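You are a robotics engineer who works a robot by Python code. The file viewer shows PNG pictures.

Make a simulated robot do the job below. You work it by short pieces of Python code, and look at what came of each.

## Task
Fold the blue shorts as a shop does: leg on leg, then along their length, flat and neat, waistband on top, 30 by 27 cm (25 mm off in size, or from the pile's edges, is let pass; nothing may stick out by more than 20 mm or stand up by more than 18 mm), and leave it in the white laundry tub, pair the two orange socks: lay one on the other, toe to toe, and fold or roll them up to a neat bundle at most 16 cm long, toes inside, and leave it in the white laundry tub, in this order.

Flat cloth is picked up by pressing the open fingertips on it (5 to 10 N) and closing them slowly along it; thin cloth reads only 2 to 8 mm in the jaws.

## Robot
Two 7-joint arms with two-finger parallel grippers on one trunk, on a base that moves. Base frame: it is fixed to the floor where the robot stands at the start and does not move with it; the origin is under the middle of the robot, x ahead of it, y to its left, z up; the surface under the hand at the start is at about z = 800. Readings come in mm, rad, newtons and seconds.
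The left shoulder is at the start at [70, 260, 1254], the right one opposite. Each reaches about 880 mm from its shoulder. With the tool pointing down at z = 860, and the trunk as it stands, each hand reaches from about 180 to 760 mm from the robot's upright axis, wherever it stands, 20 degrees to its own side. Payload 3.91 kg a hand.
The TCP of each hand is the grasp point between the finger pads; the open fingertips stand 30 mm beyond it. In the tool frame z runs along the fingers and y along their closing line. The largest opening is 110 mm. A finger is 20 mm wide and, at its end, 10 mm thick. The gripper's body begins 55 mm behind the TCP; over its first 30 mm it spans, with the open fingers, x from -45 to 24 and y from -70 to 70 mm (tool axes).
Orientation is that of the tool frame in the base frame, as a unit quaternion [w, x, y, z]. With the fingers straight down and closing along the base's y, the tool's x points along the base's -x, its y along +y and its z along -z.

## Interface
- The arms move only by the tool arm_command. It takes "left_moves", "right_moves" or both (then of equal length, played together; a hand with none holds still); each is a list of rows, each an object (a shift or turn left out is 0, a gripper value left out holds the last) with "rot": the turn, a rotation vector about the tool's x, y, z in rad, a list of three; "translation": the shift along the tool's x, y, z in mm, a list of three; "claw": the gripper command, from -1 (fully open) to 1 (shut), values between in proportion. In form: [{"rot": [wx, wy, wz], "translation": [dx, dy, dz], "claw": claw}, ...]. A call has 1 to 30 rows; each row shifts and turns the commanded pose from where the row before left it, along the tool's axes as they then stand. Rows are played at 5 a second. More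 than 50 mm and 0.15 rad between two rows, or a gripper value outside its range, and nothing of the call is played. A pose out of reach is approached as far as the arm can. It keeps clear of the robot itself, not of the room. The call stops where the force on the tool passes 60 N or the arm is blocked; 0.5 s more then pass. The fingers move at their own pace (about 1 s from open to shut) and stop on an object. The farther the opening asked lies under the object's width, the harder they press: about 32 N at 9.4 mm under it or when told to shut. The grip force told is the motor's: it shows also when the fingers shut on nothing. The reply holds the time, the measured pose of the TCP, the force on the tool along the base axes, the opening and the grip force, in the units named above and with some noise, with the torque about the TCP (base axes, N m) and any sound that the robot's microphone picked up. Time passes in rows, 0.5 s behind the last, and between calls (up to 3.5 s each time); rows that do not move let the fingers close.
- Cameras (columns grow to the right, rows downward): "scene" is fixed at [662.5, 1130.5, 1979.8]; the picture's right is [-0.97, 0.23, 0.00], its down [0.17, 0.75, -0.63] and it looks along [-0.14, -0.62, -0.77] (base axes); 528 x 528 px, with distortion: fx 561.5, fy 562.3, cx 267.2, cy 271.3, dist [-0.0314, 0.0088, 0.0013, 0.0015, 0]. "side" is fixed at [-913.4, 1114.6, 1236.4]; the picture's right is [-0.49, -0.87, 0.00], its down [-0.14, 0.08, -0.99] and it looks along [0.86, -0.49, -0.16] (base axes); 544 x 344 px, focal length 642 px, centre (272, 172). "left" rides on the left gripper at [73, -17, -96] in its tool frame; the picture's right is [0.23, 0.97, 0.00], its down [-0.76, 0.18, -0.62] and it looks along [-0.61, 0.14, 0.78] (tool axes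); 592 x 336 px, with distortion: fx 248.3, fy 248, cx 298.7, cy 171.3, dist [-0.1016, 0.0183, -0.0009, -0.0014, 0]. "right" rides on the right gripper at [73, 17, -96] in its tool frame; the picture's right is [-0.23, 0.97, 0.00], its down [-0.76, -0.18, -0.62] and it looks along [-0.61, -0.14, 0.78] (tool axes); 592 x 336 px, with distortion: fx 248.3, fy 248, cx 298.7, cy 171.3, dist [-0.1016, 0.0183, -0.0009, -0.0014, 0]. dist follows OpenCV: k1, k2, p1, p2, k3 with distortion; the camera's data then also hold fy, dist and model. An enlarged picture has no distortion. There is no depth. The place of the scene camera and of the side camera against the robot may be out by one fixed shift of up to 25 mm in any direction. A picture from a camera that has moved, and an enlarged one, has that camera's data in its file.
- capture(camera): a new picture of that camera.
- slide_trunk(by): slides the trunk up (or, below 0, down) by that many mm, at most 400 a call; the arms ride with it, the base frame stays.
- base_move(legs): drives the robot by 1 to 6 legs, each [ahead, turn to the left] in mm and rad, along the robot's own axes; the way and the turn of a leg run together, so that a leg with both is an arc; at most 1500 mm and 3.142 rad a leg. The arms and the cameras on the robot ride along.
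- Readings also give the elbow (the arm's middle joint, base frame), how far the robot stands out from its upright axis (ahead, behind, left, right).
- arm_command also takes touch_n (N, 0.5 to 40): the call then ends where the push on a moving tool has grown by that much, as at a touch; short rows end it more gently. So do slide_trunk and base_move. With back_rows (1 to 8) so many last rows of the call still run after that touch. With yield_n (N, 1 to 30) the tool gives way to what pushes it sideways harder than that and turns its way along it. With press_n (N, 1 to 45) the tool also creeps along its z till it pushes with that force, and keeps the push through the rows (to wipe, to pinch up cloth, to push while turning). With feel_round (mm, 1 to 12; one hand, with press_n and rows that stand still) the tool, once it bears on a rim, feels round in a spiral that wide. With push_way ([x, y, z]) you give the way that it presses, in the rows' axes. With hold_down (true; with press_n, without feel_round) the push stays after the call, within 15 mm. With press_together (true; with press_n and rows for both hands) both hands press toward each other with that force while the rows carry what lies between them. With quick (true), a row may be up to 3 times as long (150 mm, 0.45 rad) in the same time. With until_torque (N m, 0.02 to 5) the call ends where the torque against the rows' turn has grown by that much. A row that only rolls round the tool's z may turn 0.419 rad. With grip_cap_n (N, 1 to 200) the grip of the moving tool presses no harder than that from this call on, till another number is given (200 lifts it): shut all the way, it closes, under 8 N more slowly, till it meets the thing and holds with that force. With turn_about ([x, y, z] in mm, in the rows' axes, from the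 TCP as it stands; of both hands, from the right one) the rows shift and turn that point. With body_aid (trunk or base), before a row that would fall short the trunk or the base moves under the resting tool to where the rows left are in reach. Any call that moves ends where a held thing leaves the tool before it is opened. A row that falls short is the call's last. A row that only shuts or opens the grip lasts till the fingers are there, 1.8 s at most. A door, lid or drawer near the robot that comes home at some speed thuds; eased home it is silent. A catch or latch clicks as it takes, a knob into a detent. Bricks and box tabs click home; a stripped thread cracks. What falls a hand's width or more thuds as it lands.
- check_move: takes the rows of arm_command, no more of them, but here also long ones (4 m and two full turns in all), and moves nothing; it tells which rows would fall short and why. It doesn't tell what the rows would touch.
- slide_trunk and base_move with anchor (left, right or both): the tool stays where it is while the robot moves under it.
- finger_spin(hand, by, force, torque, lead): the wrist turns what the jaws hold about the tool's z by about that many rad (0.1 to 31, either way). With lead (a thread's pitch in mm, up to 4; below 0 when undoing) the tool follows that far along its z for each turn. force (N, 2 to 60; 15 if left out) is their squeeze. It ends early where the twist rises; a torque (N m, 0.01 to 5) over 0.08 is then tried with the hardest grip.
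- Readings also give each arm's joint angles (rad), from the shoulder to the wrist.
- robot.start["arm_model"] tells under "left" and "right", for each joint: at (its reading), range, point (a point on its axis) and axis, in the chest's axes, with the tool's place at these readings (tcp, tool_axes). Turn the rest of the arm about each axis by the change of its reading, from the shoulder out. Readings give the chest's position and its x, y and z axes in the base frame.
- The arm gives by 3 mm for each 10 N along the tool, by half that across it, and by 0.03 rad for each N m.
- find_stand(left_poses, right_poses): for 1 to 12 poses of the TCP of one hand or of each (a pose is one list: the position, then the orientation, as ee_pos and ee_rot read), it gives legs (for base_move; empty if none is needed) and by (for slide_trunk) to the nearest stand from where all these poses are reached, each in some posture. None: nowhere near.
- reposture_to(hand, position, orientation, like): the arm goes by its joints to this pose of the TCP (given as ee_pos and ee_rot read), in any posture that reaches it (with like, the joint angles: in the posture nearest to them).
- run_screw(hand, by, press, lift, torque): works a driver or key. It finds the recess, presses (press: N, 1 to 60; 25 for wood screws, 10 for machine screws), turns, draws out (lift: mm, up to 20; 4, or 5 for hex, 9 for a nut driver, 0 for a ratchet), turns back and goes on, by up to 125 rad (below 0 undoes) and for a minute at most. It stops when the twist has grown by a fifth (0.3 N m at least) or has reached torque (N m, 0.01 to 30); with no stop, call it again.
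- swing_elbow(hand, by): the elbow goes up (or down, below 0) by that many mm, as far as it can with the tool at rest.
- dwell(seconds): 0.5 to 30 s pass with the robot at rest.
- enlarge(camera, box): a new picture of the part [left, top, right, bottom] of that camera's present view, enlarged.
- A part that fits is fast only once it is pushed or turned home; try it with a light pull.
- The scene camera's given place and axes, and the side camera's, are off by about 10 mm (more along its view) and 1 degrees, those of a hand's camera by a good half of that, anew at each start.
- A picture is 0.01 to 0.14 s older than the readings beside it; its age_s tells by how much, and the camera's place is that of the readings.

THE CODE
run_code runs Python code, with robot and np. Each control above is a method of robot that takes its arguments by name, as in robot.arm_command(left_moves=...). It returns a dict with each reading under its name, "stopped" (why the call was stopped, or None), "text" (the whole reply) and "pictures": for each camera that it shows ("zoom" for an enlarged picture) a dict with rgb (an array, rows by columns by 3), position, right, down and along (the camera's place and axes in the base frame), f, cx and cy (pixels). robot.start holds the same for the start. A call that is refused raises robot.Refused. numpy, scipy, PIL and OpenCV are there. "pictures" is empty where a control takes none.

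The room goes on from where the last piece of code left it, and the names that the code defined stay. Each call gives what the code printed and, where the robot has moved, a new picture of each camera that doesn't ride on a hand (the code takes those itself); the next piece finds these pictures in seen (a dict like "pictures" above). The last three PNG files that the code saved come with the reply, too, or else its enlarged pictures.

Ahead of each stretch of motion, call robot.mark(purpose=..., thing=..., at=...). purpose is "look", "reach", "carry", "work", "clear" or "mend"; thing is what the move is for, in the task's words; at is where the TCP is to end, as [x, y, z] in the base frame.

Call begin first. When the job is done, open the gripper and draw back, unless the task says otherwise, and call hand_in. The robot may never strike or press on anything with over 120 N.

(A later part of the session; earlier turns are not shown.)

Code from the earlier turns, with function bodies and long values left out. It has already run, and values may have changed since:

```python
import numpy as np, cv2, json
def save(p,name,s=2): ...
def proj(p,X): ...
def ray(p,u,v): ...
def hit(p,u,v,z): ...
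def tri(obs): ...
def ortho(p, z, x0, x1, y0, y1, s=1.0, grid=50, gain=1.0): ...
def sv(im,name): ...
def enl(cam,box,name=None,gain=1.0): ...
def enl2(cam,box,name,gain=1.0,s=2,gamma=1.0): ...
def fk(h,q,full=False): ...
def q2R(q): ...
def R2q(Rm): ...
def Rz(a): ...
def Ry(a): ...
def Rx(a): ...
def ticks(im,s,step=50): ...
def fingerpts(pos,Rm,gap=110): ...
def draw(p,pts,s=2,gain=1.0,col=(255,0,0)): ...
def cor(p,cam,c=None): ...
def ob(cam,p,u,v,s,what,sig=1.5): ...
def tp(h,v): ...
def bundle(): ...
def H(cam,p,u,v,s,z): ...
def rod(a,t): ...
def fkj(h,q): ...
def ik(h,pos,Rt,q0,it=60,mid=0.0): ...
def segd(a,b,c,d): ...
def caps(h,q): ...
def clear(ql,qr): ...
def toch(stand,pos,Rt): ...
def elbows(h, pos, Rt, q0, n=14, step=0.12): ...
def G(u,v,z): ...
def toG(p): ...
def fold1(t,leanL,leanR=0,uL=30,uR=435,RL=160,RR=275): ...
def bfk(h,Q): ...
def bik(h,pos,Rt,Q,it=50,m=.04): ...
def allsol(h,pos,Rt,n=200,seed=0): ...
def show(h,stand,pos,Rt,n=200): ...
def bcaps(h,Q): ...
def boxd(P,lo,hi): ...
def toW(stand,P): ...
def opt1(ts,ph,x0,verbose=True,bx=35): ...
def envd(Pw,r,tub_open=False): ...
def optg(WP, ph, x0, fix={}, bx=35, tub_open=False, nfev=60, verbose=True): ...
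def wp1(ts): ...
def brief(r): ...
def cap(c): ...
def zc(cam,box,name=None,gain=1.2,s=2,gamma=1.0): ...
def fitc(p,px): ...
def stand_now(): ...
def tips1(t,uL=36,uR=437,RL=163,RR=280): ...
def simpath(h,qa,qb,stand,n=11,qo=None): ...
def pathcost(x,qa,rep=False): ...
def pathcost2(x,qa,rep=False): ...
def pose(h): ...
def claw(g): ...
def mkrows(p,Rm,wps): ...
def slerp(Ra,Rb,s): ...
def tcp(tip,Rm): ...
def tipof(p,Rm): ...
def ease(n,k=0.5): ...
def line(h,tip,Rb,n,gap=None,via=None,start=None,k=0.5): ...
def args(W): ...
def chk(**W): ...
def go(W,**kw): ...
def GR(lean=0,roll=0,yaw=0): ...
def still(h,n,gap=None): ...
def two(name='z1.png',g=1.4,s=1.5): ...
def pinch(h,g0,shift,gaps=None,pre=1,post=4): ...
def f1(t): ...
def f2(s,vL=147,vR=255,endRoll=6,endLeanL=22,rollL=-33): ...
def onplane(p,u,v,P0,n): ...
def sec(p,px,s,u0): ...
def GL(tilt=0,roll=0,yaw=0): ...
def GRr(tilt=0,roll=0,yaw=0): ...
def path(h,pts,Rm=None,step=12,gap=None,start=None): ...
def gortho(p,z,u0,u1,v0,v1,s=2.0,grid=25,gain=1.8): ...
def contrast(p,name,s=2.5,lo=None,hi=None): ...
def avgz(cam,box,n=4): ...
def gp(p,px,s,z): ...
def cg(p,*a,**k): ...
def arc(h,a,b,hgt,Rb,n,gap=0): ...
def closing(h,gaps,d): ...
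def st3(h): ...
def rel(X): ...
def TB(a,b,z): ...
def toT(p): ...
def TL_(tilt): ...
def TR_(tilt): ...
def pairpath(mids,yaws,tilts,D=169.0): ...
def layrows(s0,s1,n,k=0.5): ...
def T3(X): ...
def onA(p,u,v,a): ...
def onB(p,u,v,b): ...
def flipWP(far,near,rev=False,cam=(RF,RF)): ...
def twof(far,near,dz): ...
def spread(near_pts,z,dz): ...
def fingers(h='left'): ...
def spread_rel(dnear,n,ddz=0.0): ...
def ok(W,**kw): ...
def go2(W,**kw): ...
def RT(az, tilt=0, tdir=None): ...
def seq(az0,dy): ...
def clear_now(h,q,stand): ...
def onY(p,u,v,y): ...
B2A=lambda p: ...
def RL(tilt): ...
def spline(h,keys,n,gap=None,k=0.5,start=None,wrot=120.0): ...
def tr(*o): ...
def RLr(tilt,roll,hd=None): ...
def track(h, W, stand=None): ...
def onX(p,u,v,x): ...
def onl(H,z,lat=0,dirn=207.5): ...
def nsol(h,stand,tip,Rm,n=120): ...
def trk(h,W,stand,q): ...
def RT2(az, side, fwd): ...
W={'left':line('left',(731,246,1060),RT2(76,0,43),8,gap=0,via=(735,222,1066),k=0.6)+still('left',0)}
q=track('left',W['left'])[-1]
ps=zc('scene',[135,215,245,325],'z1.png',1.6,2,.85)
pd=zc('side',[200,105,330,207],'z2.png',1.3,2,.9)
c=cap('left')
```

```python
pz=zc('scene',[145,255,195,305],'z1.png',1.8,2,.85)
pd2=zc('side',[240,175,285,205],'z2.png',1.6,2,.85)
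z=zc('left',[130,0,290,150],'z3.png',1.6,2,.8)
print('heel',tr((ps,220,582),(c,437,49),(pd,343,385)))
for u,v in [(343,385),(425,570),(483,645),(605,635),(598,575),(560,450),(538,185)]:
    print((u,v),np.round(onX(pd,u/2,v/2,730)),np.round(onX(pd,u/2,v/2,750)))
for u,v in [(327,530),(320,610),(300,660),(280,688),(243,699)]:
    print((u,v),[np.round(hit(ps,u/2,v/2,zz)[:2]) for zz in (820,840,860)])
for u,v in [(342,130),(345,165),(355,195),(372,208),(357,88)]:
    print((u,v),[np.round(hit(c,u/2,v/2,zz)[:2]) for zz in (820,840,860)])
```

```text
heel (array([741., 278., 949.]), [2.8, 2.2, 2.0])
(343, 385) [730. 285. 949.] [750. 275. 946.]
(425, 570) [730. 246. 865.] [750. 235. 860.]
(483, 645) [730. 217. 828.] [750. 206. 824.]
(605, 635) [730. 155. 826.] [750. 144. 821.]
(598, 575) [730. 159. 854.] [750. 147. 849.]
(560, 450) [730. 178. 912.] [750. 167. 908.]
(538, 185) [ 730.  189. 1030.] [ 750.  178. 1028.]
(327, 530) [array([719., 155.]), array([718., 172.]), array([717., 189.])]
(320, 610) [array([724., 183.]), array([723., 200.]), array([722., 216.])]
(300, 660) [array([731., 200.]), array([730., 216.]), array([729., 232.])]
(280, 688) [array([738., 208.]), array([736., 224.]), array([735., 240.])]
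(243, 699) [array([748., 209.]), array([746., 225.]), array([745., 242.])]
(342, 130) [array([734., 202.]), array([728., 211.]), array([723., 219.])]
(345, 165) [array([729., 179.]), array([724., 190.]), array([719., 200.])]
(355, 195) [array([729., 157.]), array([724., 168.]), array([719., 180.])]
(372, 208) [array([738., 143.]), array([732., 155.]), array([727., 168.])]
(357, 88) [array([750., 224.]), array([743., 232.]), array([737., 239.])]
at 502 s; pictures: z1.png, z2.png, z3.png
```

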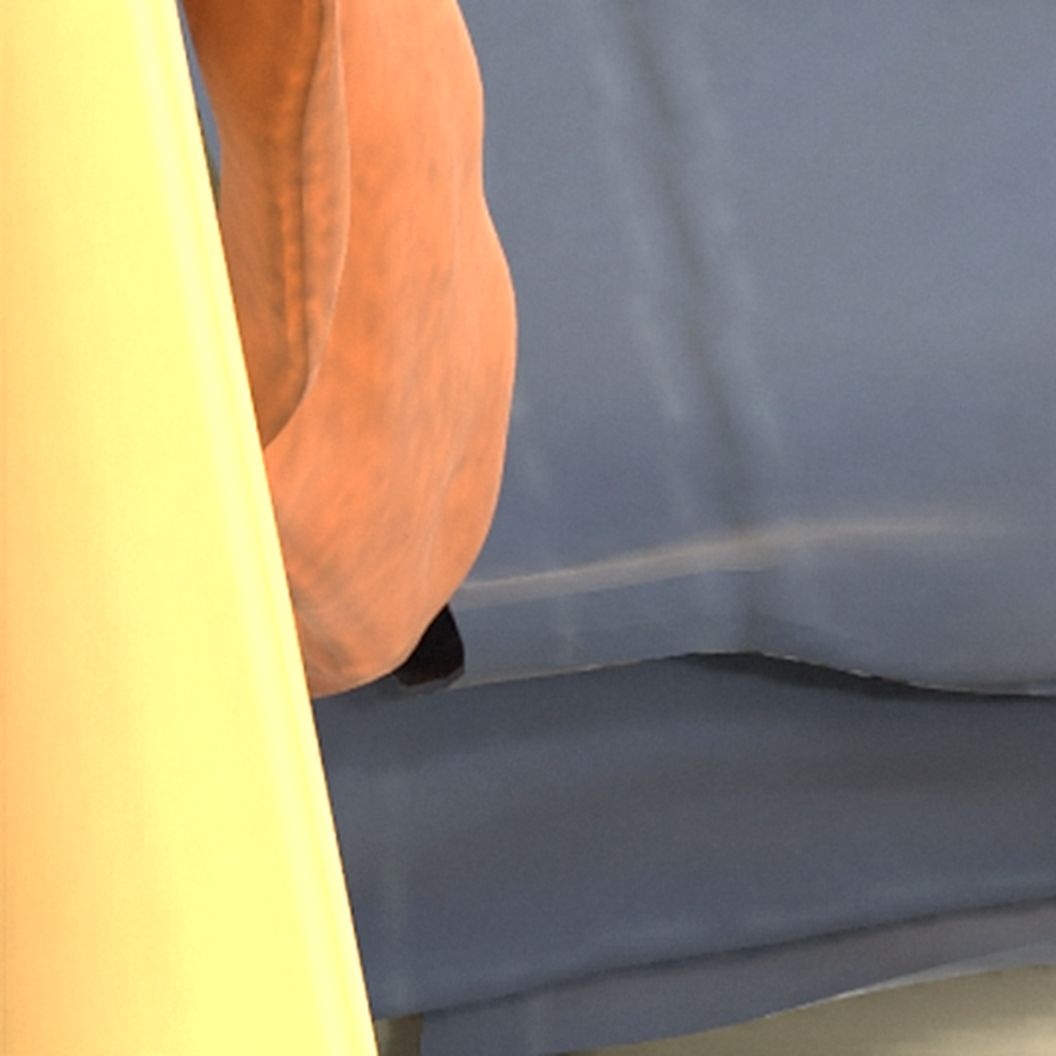

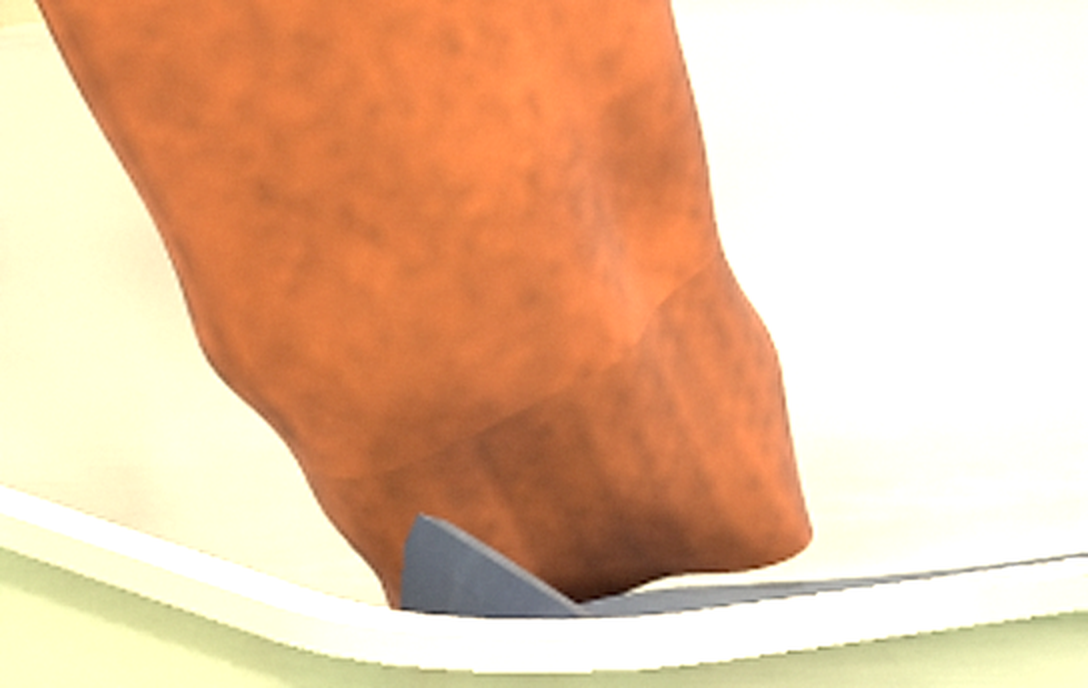

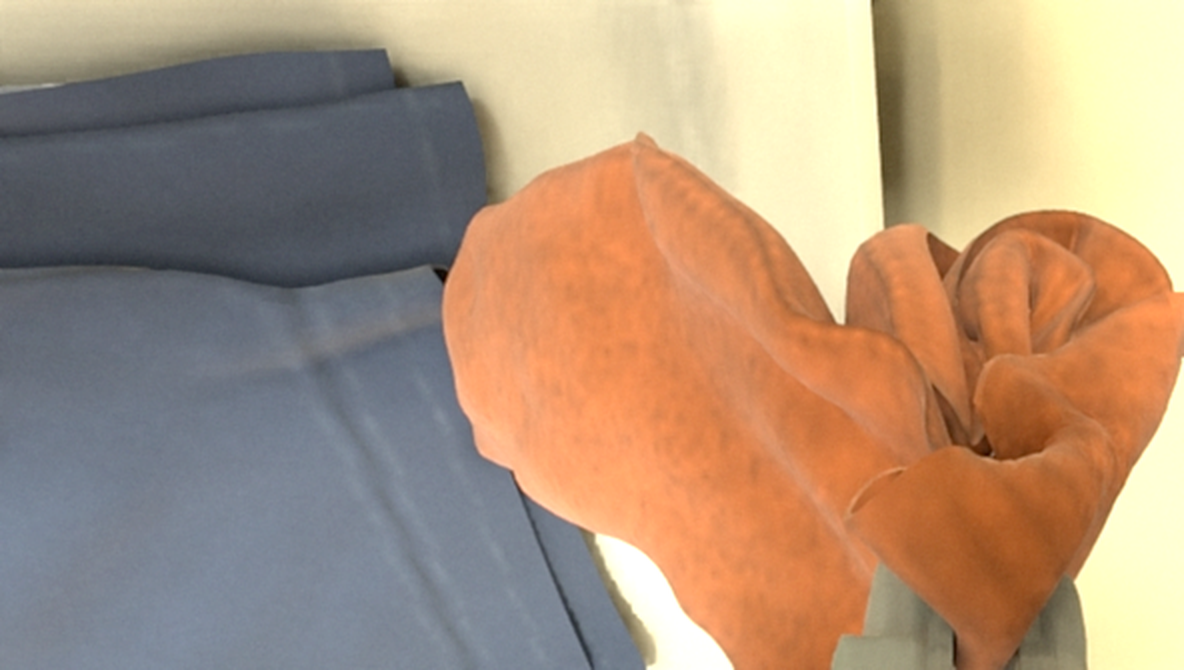

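```python
keys=[((704,250,1048),RT2(76,0,40)),((672,250,1010),RT2(76,0,35)),((646,248,968),RT2(76,0,28))]
W={'left':spline('left',keys,16,gap=0,k=0.5)}
print(ok(W)); Q=track('left',W['left']); print(np.round(Q[[5,10,15]],2)); print([clear_now('left',q,stand_now())[0].min() for q in Q[::3]])
if ok(W):
    r=go2(W)
    ps=zc('scene',[135,215,245,325],'z1.png',1.6,2,.85)
    pd=zc('side',[210,135,320,207],'z2.png',1.3,2,.9)
    c=cap('left'); save(np.clip(255*(c['rgb']/255.)**0.8*1.5,0,255).astype(np.uint8),'z3.png',2)
```

```text
True
[[ 0.45 -0.08  0.55  2.06 -0.27 -1.78 -1.7 ]
 [ 0.37 -0.09  0.53  2.07 -0.29 -1.81 -1.66]
 [ 0.32 -0.08  0.51  2.04 -0.3  -1.83 -1.62]]
[np.float64(95.0), np.float64(108.0), np.float64(129.0), np.float64(154.0), np.float64(165.0), np.float64(171.0)]
t 505.3 stopped: None
left tip [646.1 248.8 967.4] z [ 0.46 -0.12 -0.88] y [ 0.86 -0.21  0.47] F [-0.1, 0.3, 0.0] gap 7.0 5.1 q [ 0.32 -0.09  0.52  2.05 -0.3  -1.83 -1.64] elb [295.0, 247.0, 983.0]
right tip [ 261.5 -324.9 1120.2] z [ 0. -0. -1.] y [-0.79  0.62 -0.  ] F [-0.2, -0.2, 0.1] gap 48.4 0.1 q [ 2.11  0.75 -2.04  2.22 -1.27  0.26  1.63] elb [80.0, -469.0, 1473.0]
base [-3.1, 126.3, -0.451] chest [-3.5, 122.9, 1333.1]
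["left joints allow a turn about the tool's z of: [1.396, -1.047]", 'stops so far: 3']
at 506 s; pictures: scene, side, z1.png, z2.png, z3.png
```

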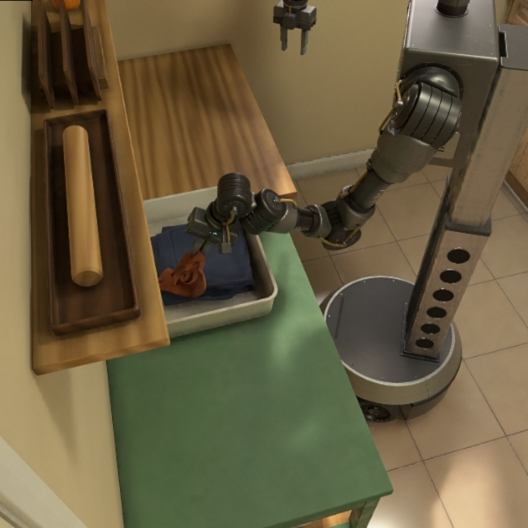

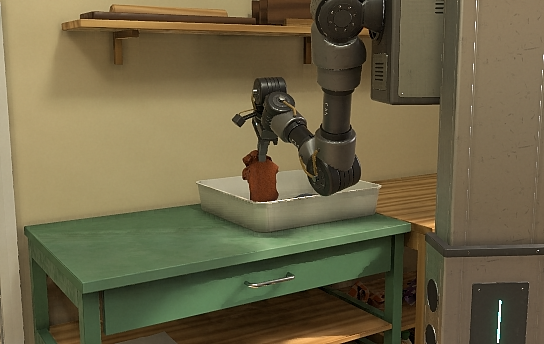

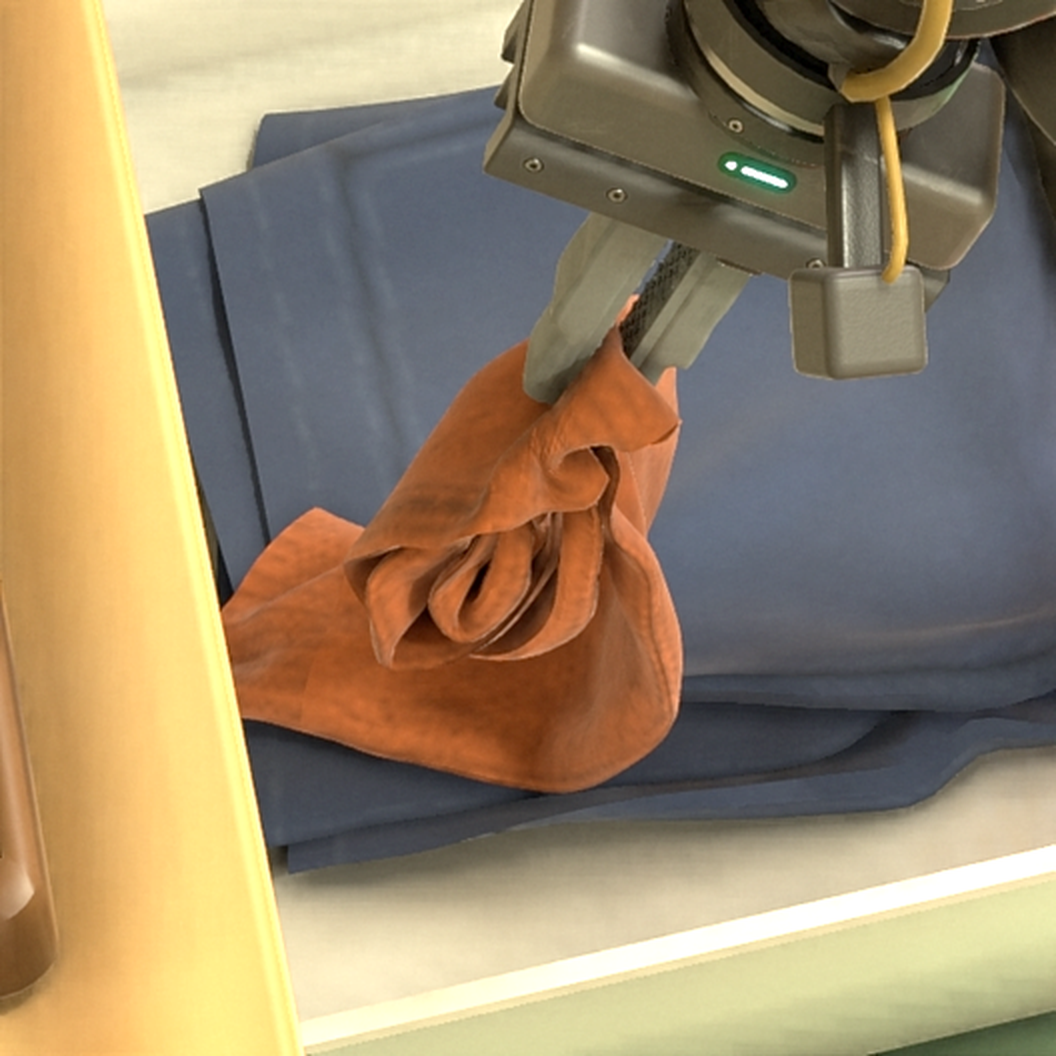

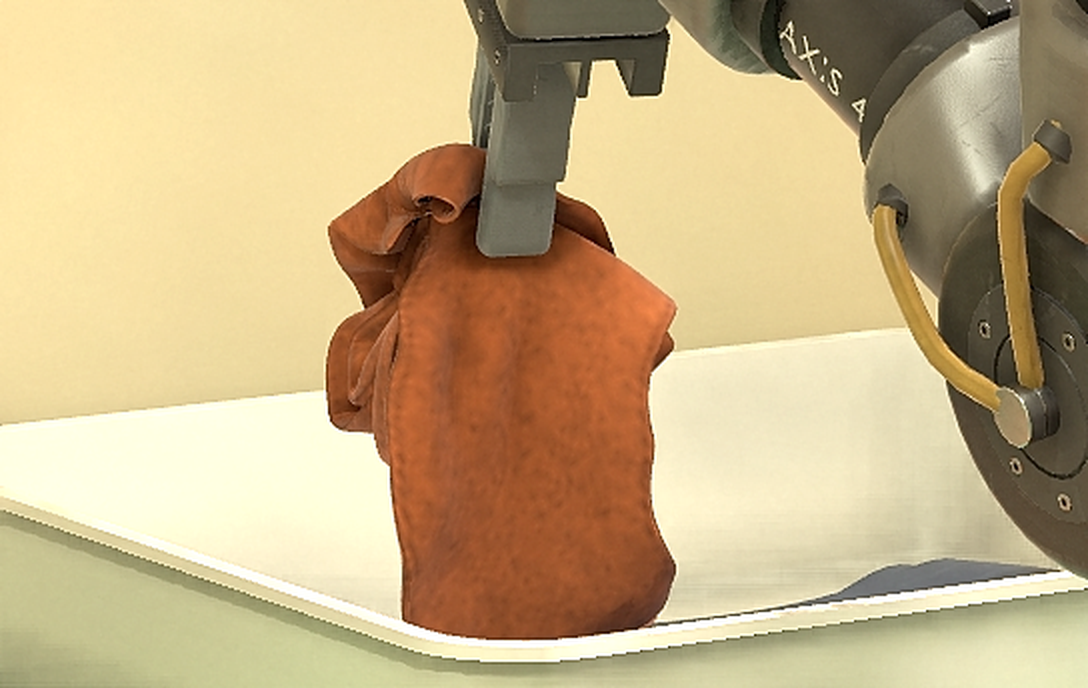

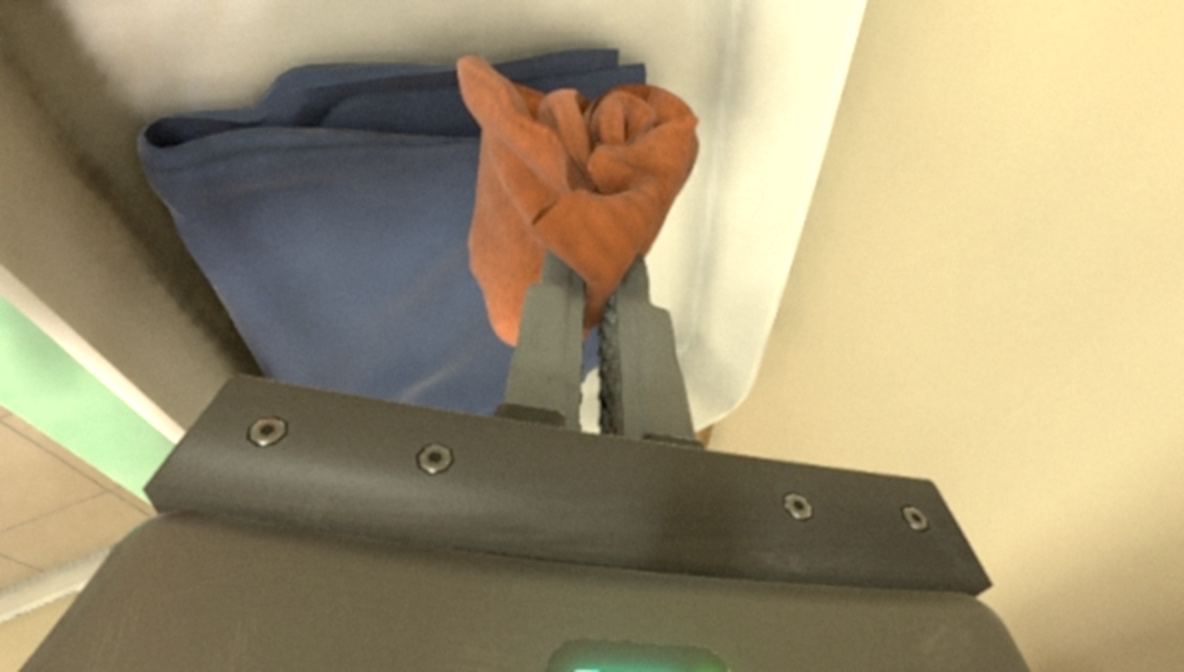

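```python
print('heel',tr((ps,678,700),(c,468,57),(pd,403,560)))
print('B fold left',tr((ps,345,568),(c,697,121),(pd,330,222)))
print('low bulge',tr((ps,388,665),(pd,335,425)))
print('inner bottom',tr((ps,520,658),(pd,385,460)))
for u,v in [(317,508),(222,610),(243,718),(400,760),(560,793),(660,745)]:
    print((u,v),[np.round(hit(ps,u/2,v/2,zz)[:2]) for zz in (820,830,845)])
for u,v in [(675,575),(650,625),(653,500),(676,305)]:
    print((u,v),np.round(onX(pd,u/2,v/2,630)),np.round(onX(pd,u/2,v/2,650)))
save(ortho(ps,828,560,800,100,340,3.5,20,1.7),'z1.png',1)
```

```text
heel (array([637., 285., 876.]), [4.9, 3.8, 2.7])
B fold left (array([701., 279., 955.]), [8.9, 10.8, 9.3])
low bulge (array([704., 272., 901.]), [0.2, 0.2])
inner bottom (array([672., 273., 896.]), [0.0, 0.0])
(317, 508) [array([721., 147.]), array([720., 155.]), array([719., 168.])]
(222, 610) [array([750., 177.]), array([749., 186.]), array([748., 198.])]
(243, 718) [array([748., 216.]), array([748., 224.]), array([746., 236.])]
(400, 760) [array([709., 240.]), array([708., 247.]), array([708., 259.])]
(560, 793) [array([668., 260.]), array([668., 268.]), array([668., 279.])]
(660, 745) [array([640., 251.]), array([640., 258.]), array([640., 270.])]
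(675, 575) [630. 198. 861.] [650. 186. 856.]
(650, 625) [630. 206. 846.] [650. 195. 841.]
(653, 500) [630. 205. 884.] [650. 194. 880.]
(676, 305) [630. 198. 942.] [650. 186. 938.]
at 506 s; pictures: z1.png
```

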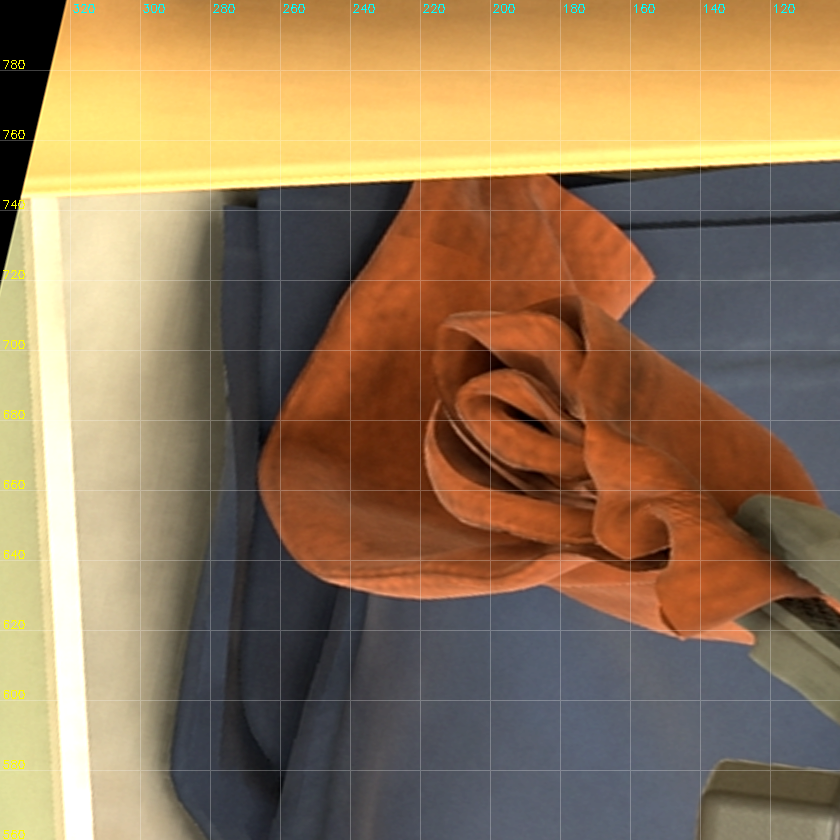

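```python
keys=[((647,244,930),RT2(74,0,20)),((654,238,903),RT2(71,0,12)),((684,228,895),RT2(68,0,6))]
W={'left':spline('left',keys,14,gap=0,k=0.5)}
print(ok(W)); Q=track('left',W['left']); print(np.round(Q[[4,7,10,13]],2)); print([clear_now('left',q,stand_now())[0].min() for q in Q[::3]])
if ok(W):
    r=go2(W)
    ps=zc('scene',[135,215,245,325],'z1.png',1.6,2,.85)
    pd=zc('side',[210,135,320,207],'z2.png',1.3,2,.9)
    c=cap('left'); save(np.clip(255*(c['rgb']/255.)**0.8*1.5,0,255).astype(np.uint8),'z3.png',2)
```

```text
True
[[ 0.33 -0.05  0.49  1.92 -0.31 -1.85 -1.6 ]
 [ 0.37 -0.02  0.46  1.78 -0.32 -1.88 -1.59]
 [ 0.43  0.02  0.42  1.63 -0.33 -1.91 -1.59]
 [ 0.5   0.06  0.39  1.5  -0.33 -1.9  -1.59]]
[np.float64(171.0), np.float64(169.0), np.float64(166.0), np.float64(158.0), np.float64(147.0)]
t 508.7 stopped: None
left tip [684.2 228.8 893.9] z [ 0.1  -0.04 -0.99] y [ 0.92 -0.37  0.11] F [-0.5, 0.0, 0.3] gap 6.6 4.1 q [ 0.5   0.06  0.4   1.5  -0.33 -1.9  -1.59] elb [371.0, 269.0, 1016.0]
right tip [ 261.8 -324.9 1120.2] z [ 0. -0. -1.] y [-0.79  0.62 -0.  ] F [-0.2, -0.2, -0.3] gap 48.4 0.1 q [ 2.11  0.75 -2.04  2.22 -1.27  0.26  1.63] elb [80.0, -469.0, 1473.0]
base [-3.1, 126.3, -0.451] chest [-3.2, 122.9, 1333.1]
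["left joints allow a turn about the tool's z of: [1.92, -1.047]", 'stops so far: 3']
at 512 s; pictures: scene, side, z1.png, z2.png, z3.png
```

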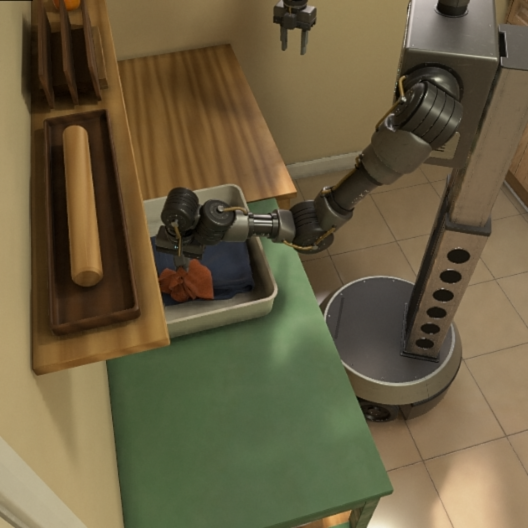

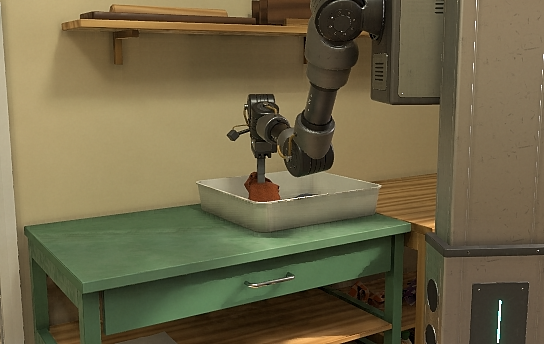

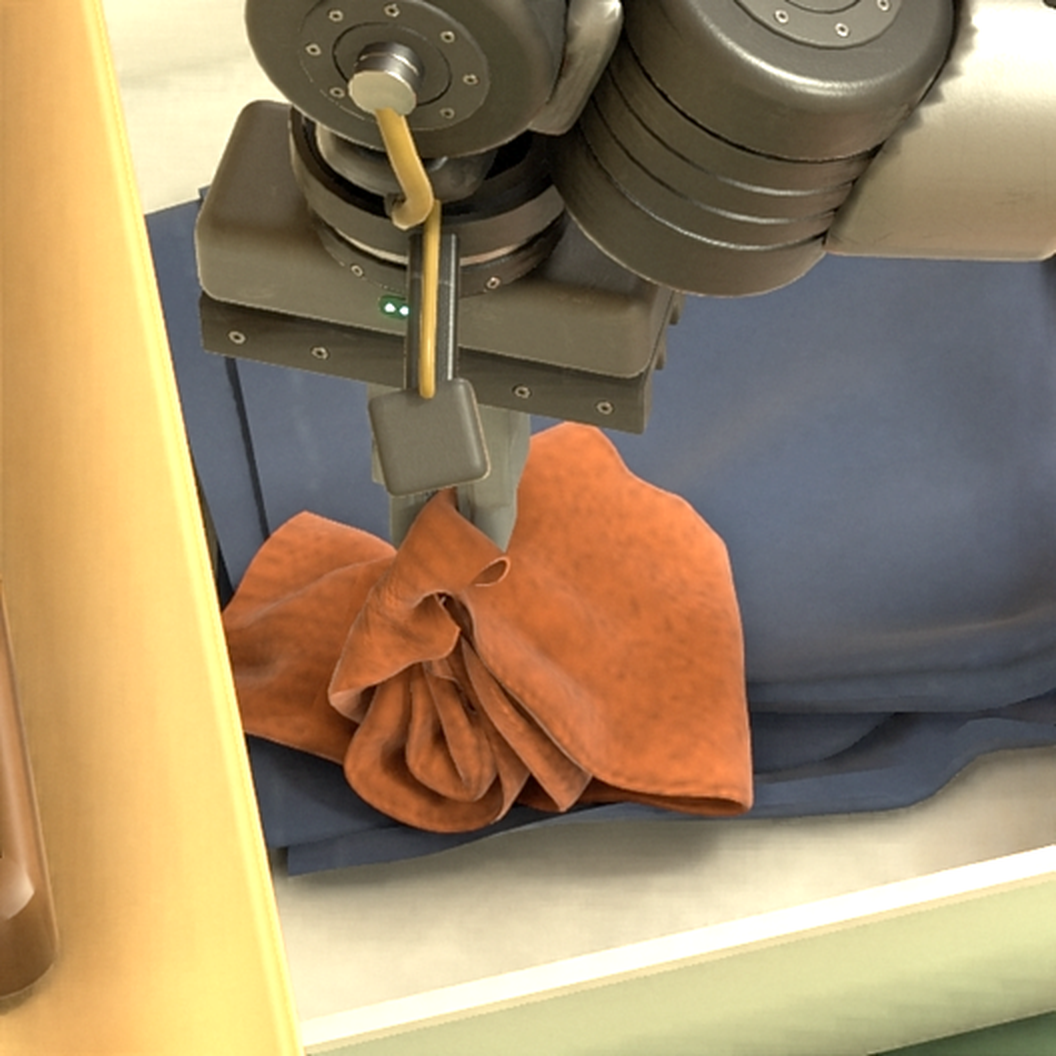

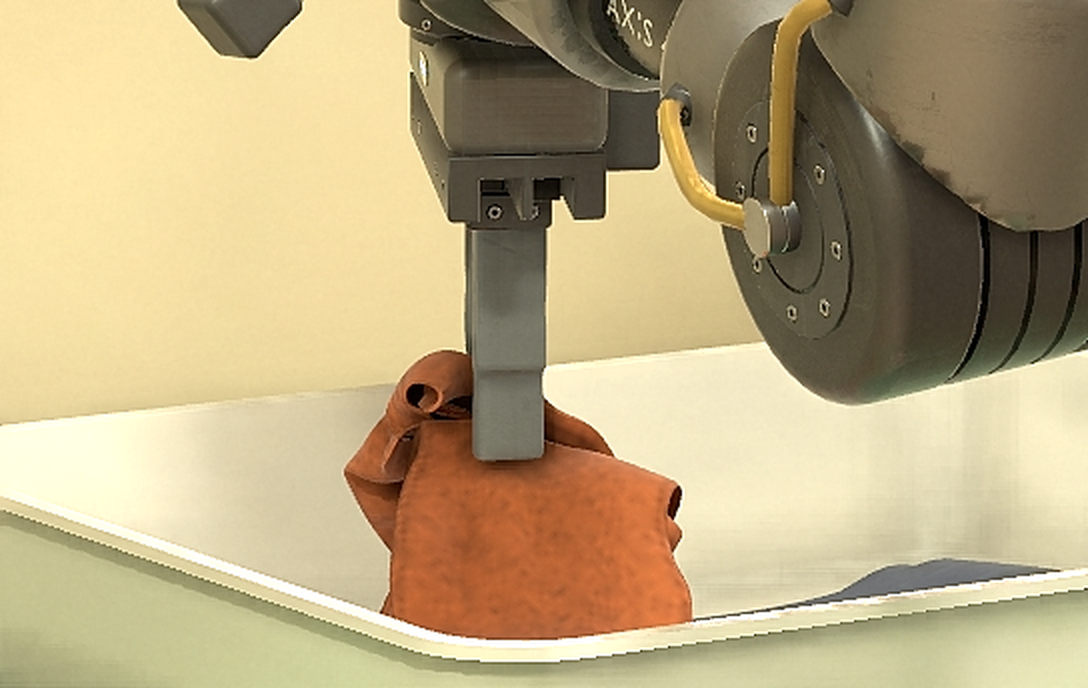

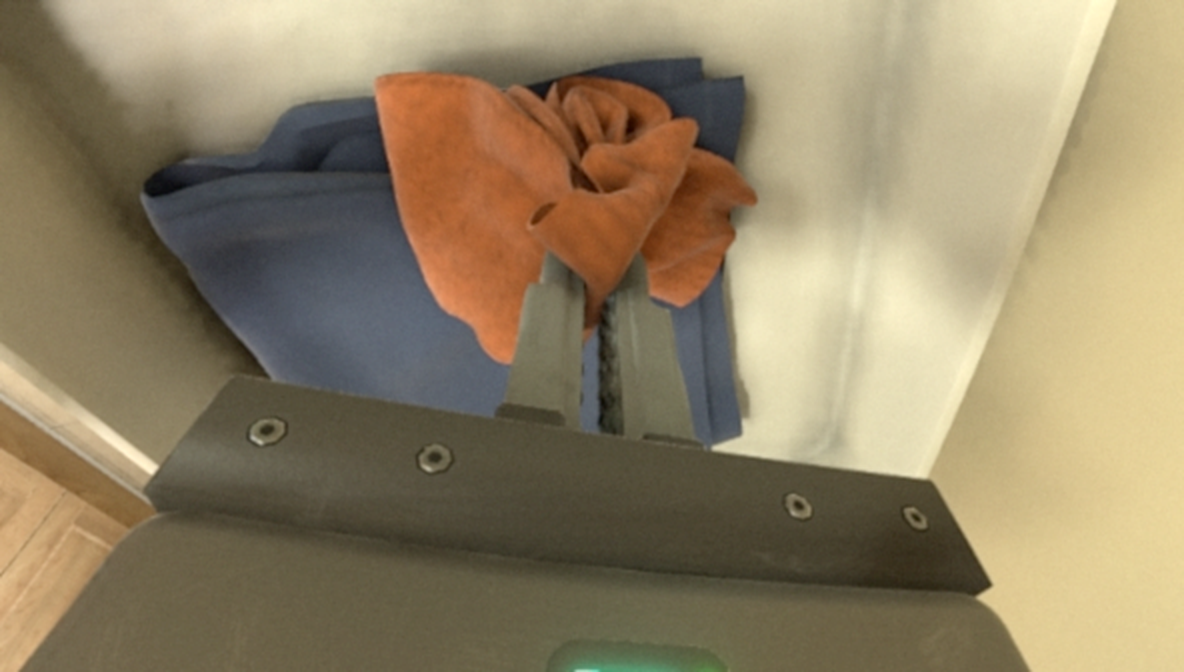

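```python
print('heel',tr((ps,751,806),(c,377,80)))
print('cuff right',tr((ps,304,513),(c,682,305)))
print('fold1 right corner',tr((ps,590,425),(c,505,364),(pd,678,488)))
print('B left',tr((ps,330,697),(c,697,124),(pd,345,472)))
print('B low loop',tr((ps,460,832),(c,590,77)))
for u,v in [(757,200),(735,235),(720,157)]:
    print((u,v),[np.round(hit(c,u/2,v/2,zz)[:2]) for zz in (815,825,835)])
for u,v in [(728,545),(745,640),(690,503)]:
    print((u,v),[np.round(hit(ps,u/2,v/2,zz)[:2]) for zz in (830,845,860)])
save(ortho(ps,835,560,800,100,340,3.5,20,1.7),'z1.png',1)
save(ortho(c,830,560,800,100,340,3.5,20,1.7),'z2.png',1)
```

```text
heel (array([620., 281., 826.]), [0.7, 0.7])
cuff right (array([724., 156., 829.]), [0.8, 0.8])
fold1 right corner (array([644., 189., 884.]), [0.6, 0.6, 0.3])
B left (array([720., 262., 882.]), [1.6, 0.8, 1.3])
B low loop (array([696., 266., 818.]), [0.1, 0.1])
(757, 200) [array([765., 200.]), array([761., 205.]), array([757., 210.])]
(735, 235) [array([755., 183.]), array([751., 189.]), array([748., 195.])]
(720, 157) [array([747., 223.]), array([744., 228.]), array([741., 232.])]
(728, 545) [array([611., 194.]), array([612., 207.]), array([613., 219.])]
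(745, 640) [array([612., 228.]), array([613., 240.]), array([613., 252.])]
(690, 503) [array([619., 177.]), array([620., 190.]), array([620., 202.])]
at 512 s; pictures: z1.png, z2.png
```

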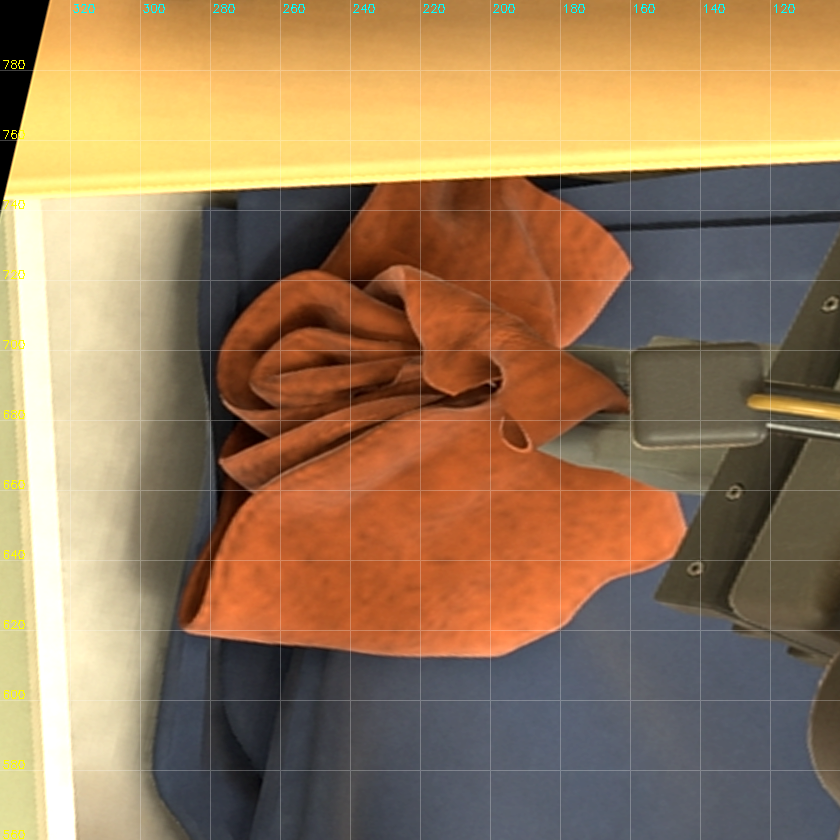

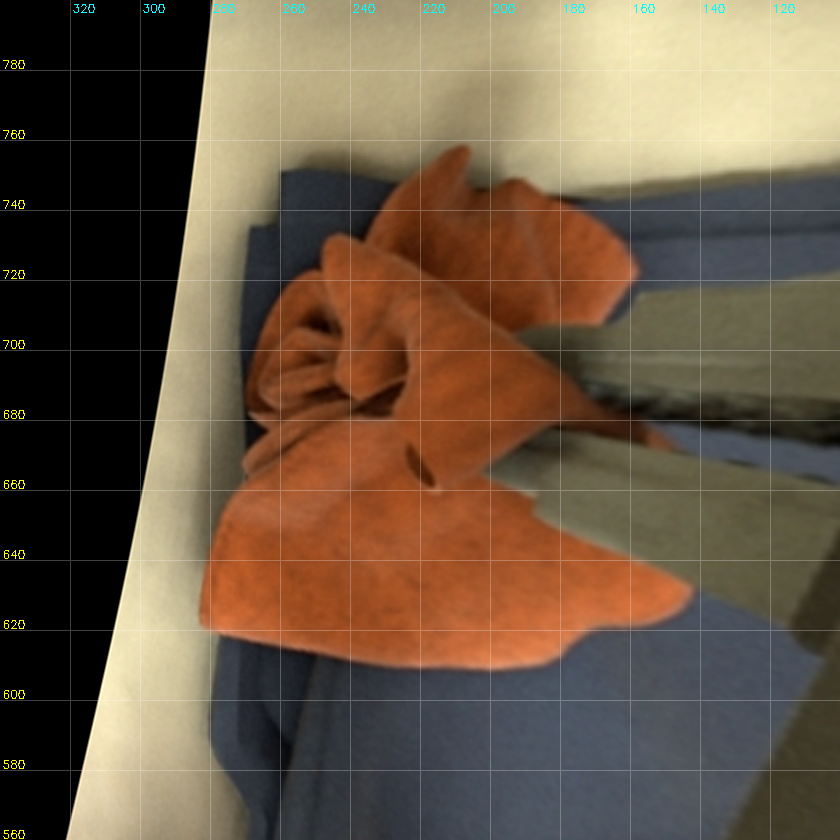

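```python
keys=[((717,217,887),RT2(68,0,0)),((745,207,866),RT2(68,0,-6))]
W={'left':spline('left',keys,12,gap=0,k=0.5)}
print(ok(W)); Q=track('left',W['left']); print(np.round(Q[[4,7,11]],2)); print([clear_now('left',q,stand_now())[0].min() for q in Q[::3]])
if ok(W):
    r=go2(W)
    ps=zc('scene',[135,230,235,330],'z1.png',1.6,2,.85)
    pd=zc('side',[215,150,305,207],'z2.png',1.3,2,.9)
    c=cap('left'); save(np.clip(255*(c['rgb']/255.)**0.8*1.5,0,255).astype(np.uint8),'z3.png',2)
```

```text
True
[[ 0.61  0.11  0.33  1.27 -0.31 -1.88 -1.55]
 [ 0.7   0.15  0.27  1.06 -0.29 -1.83 -1.53]
 [ 0.81  0.19  0.2   0.79 -0.26 -1.73 -1.52]]
[np.float64(142.0), np.float64(122.0), np.float64(96.0), np.float64(75.0)]
t 518.0 stopped: None
left tip [744.3 207.5 865.2] z [-0.1   0.04 -0.99] y [ 0.92 -0.37 -0.11] F [-0.6, 0.1, 0.1] gap 6.6 3.9 q [ 0.81  0.19  0.21  0.79 -0.26 -1.73 -1.52] elb [466.0, 272.0, 1100.0]
right tip [ 261.5 -324.9 1120.3] z [ 0. -0. -1.] y [-0.79  0.62 -0.  ] F [0.0, -0.2, -0.2] gap 48.4 0.1 q [ 2.11  0.75 -2.04  2.22 -1.27  0.26  1.63] elb [80.0, -469.0, 1473.0]
base [-3.1, 126.3, -0.449] chest [-3.6, 122.9, 1333.1]
["left joints allow a turn about the tool's z of: [2.094, -5.585]", 'stops so far: 3']
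at 521 s; pictures: scene, side, z1.png, z2.png, z3.png
```

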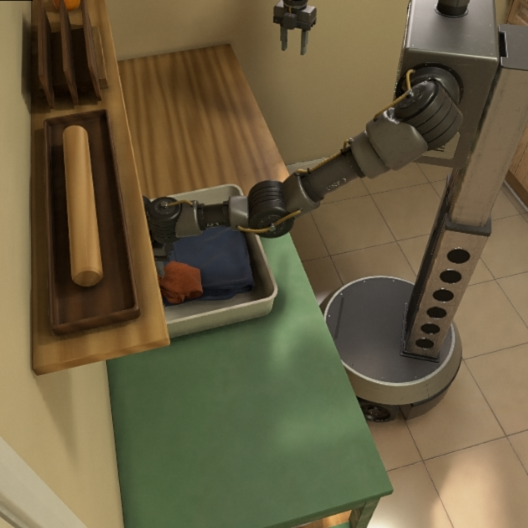

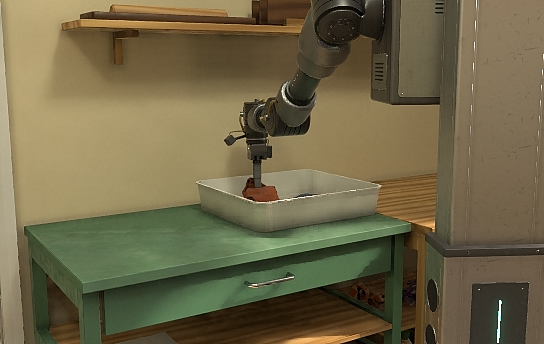

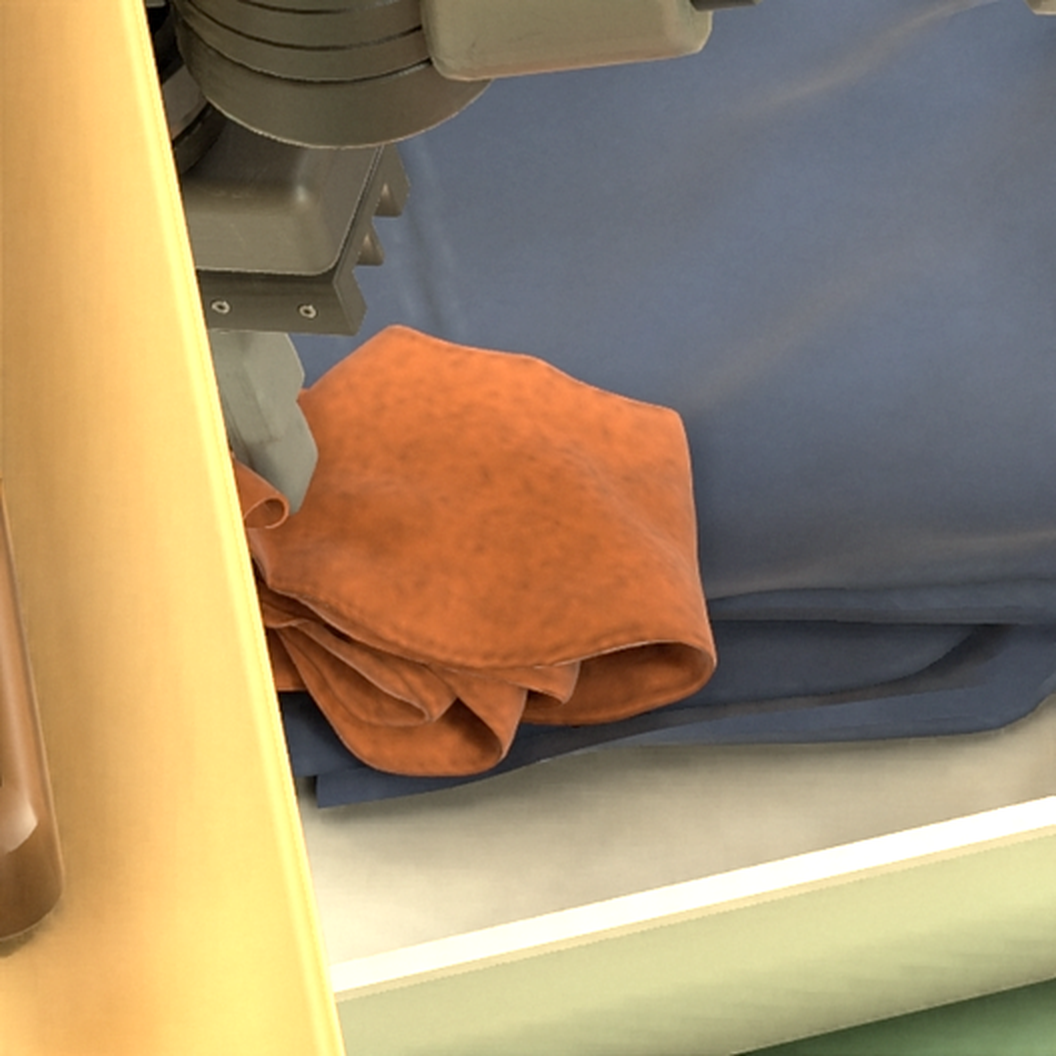

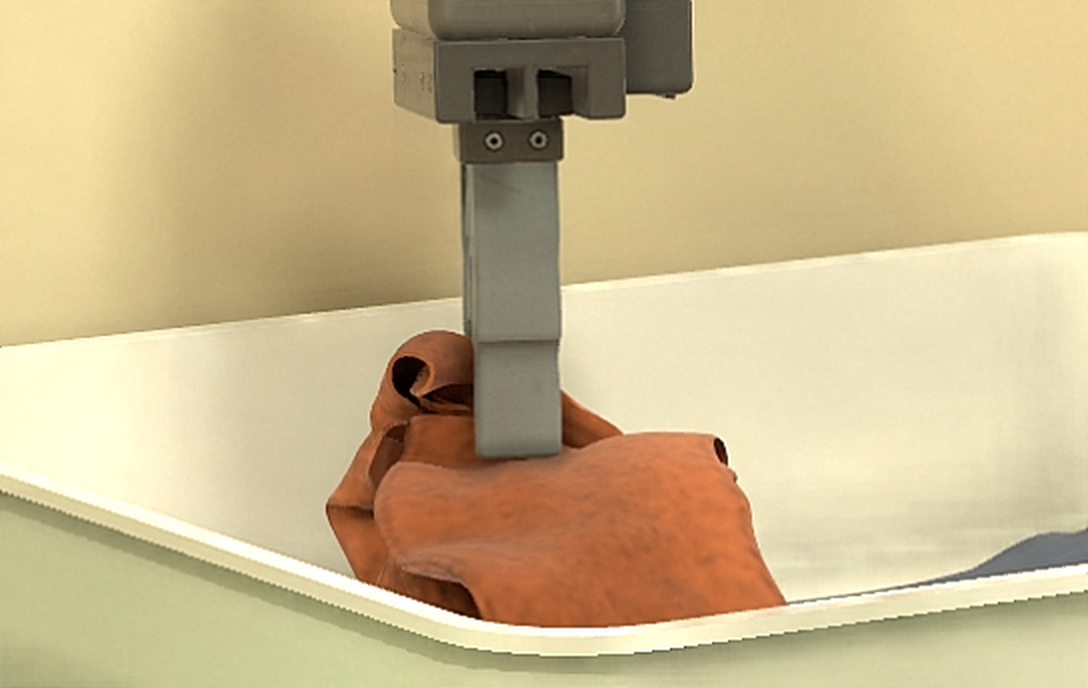

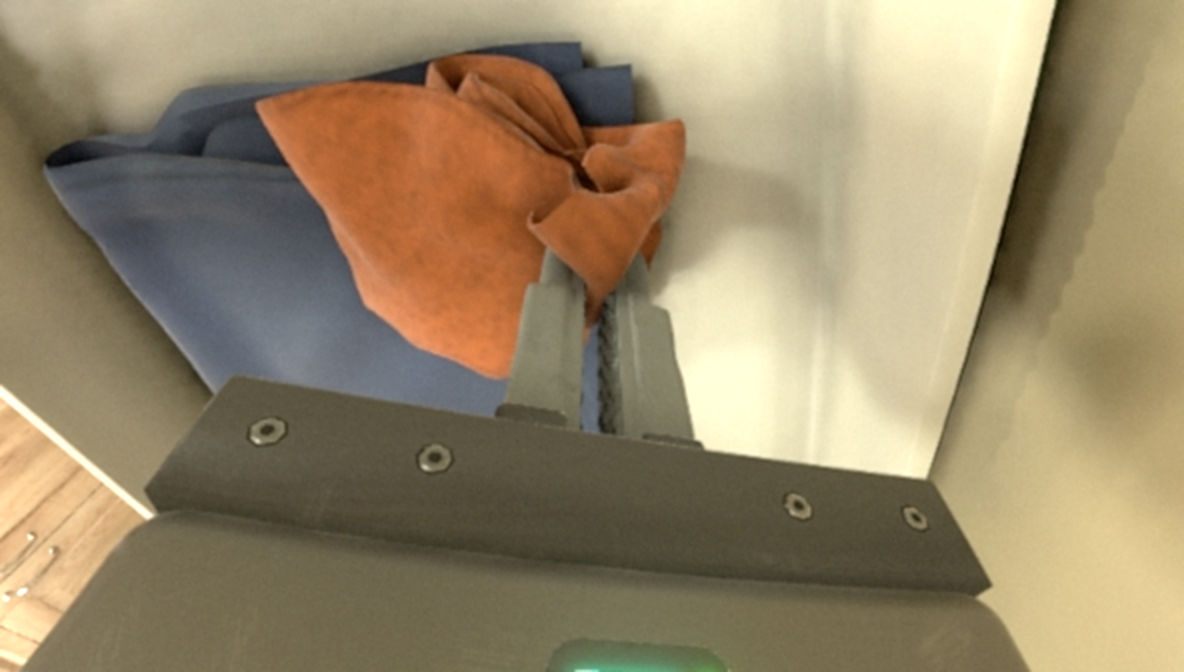

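```python
print('heel',tr((ps,715,660),(c,257,103)))
print('fold right',tr((ps,680,410),(c,364,303)))
print('fold1 right corner',tr((ps,398,327),(c,497,378),(pd,718,436)))
print('B left',tr((c,684,122),(pd,328,503)))
print('B low loop',tr((ps,500,760),(c,432,62)))
print('B cuff tip',tr((ps,285,510),(c,529,222),(pd,425,375)))
save(ortho(ps,840,580,820,100,340,3.5,20,1.7),'z1.png',1)
save(ortho(c,840,580,820,100,340,3.5,20,1.7),'z2.png',1)
z=zc('left',[200,10,380,170],'z3.png',1.6,2,.8)
```

```text
heel (array([642., 268., 845.]), [0.3, 0.3])
fold right (array([640., 186., 838.]), [1.4, 1.4])
fold1 right corner (array([703., 170., 871.]), [0.1, 1.1, 1.1])
B left (array([773., 242., 850.]), [1.1, 1.1])
B low loop (array([696., 268., 822.]), [1.7, 1.7])
B cuff tip (array([735., 234., 888.]), [0.8, 0.4, 0.4])
at 525 s; pictures: z1.png, z2.png, z3.png
```

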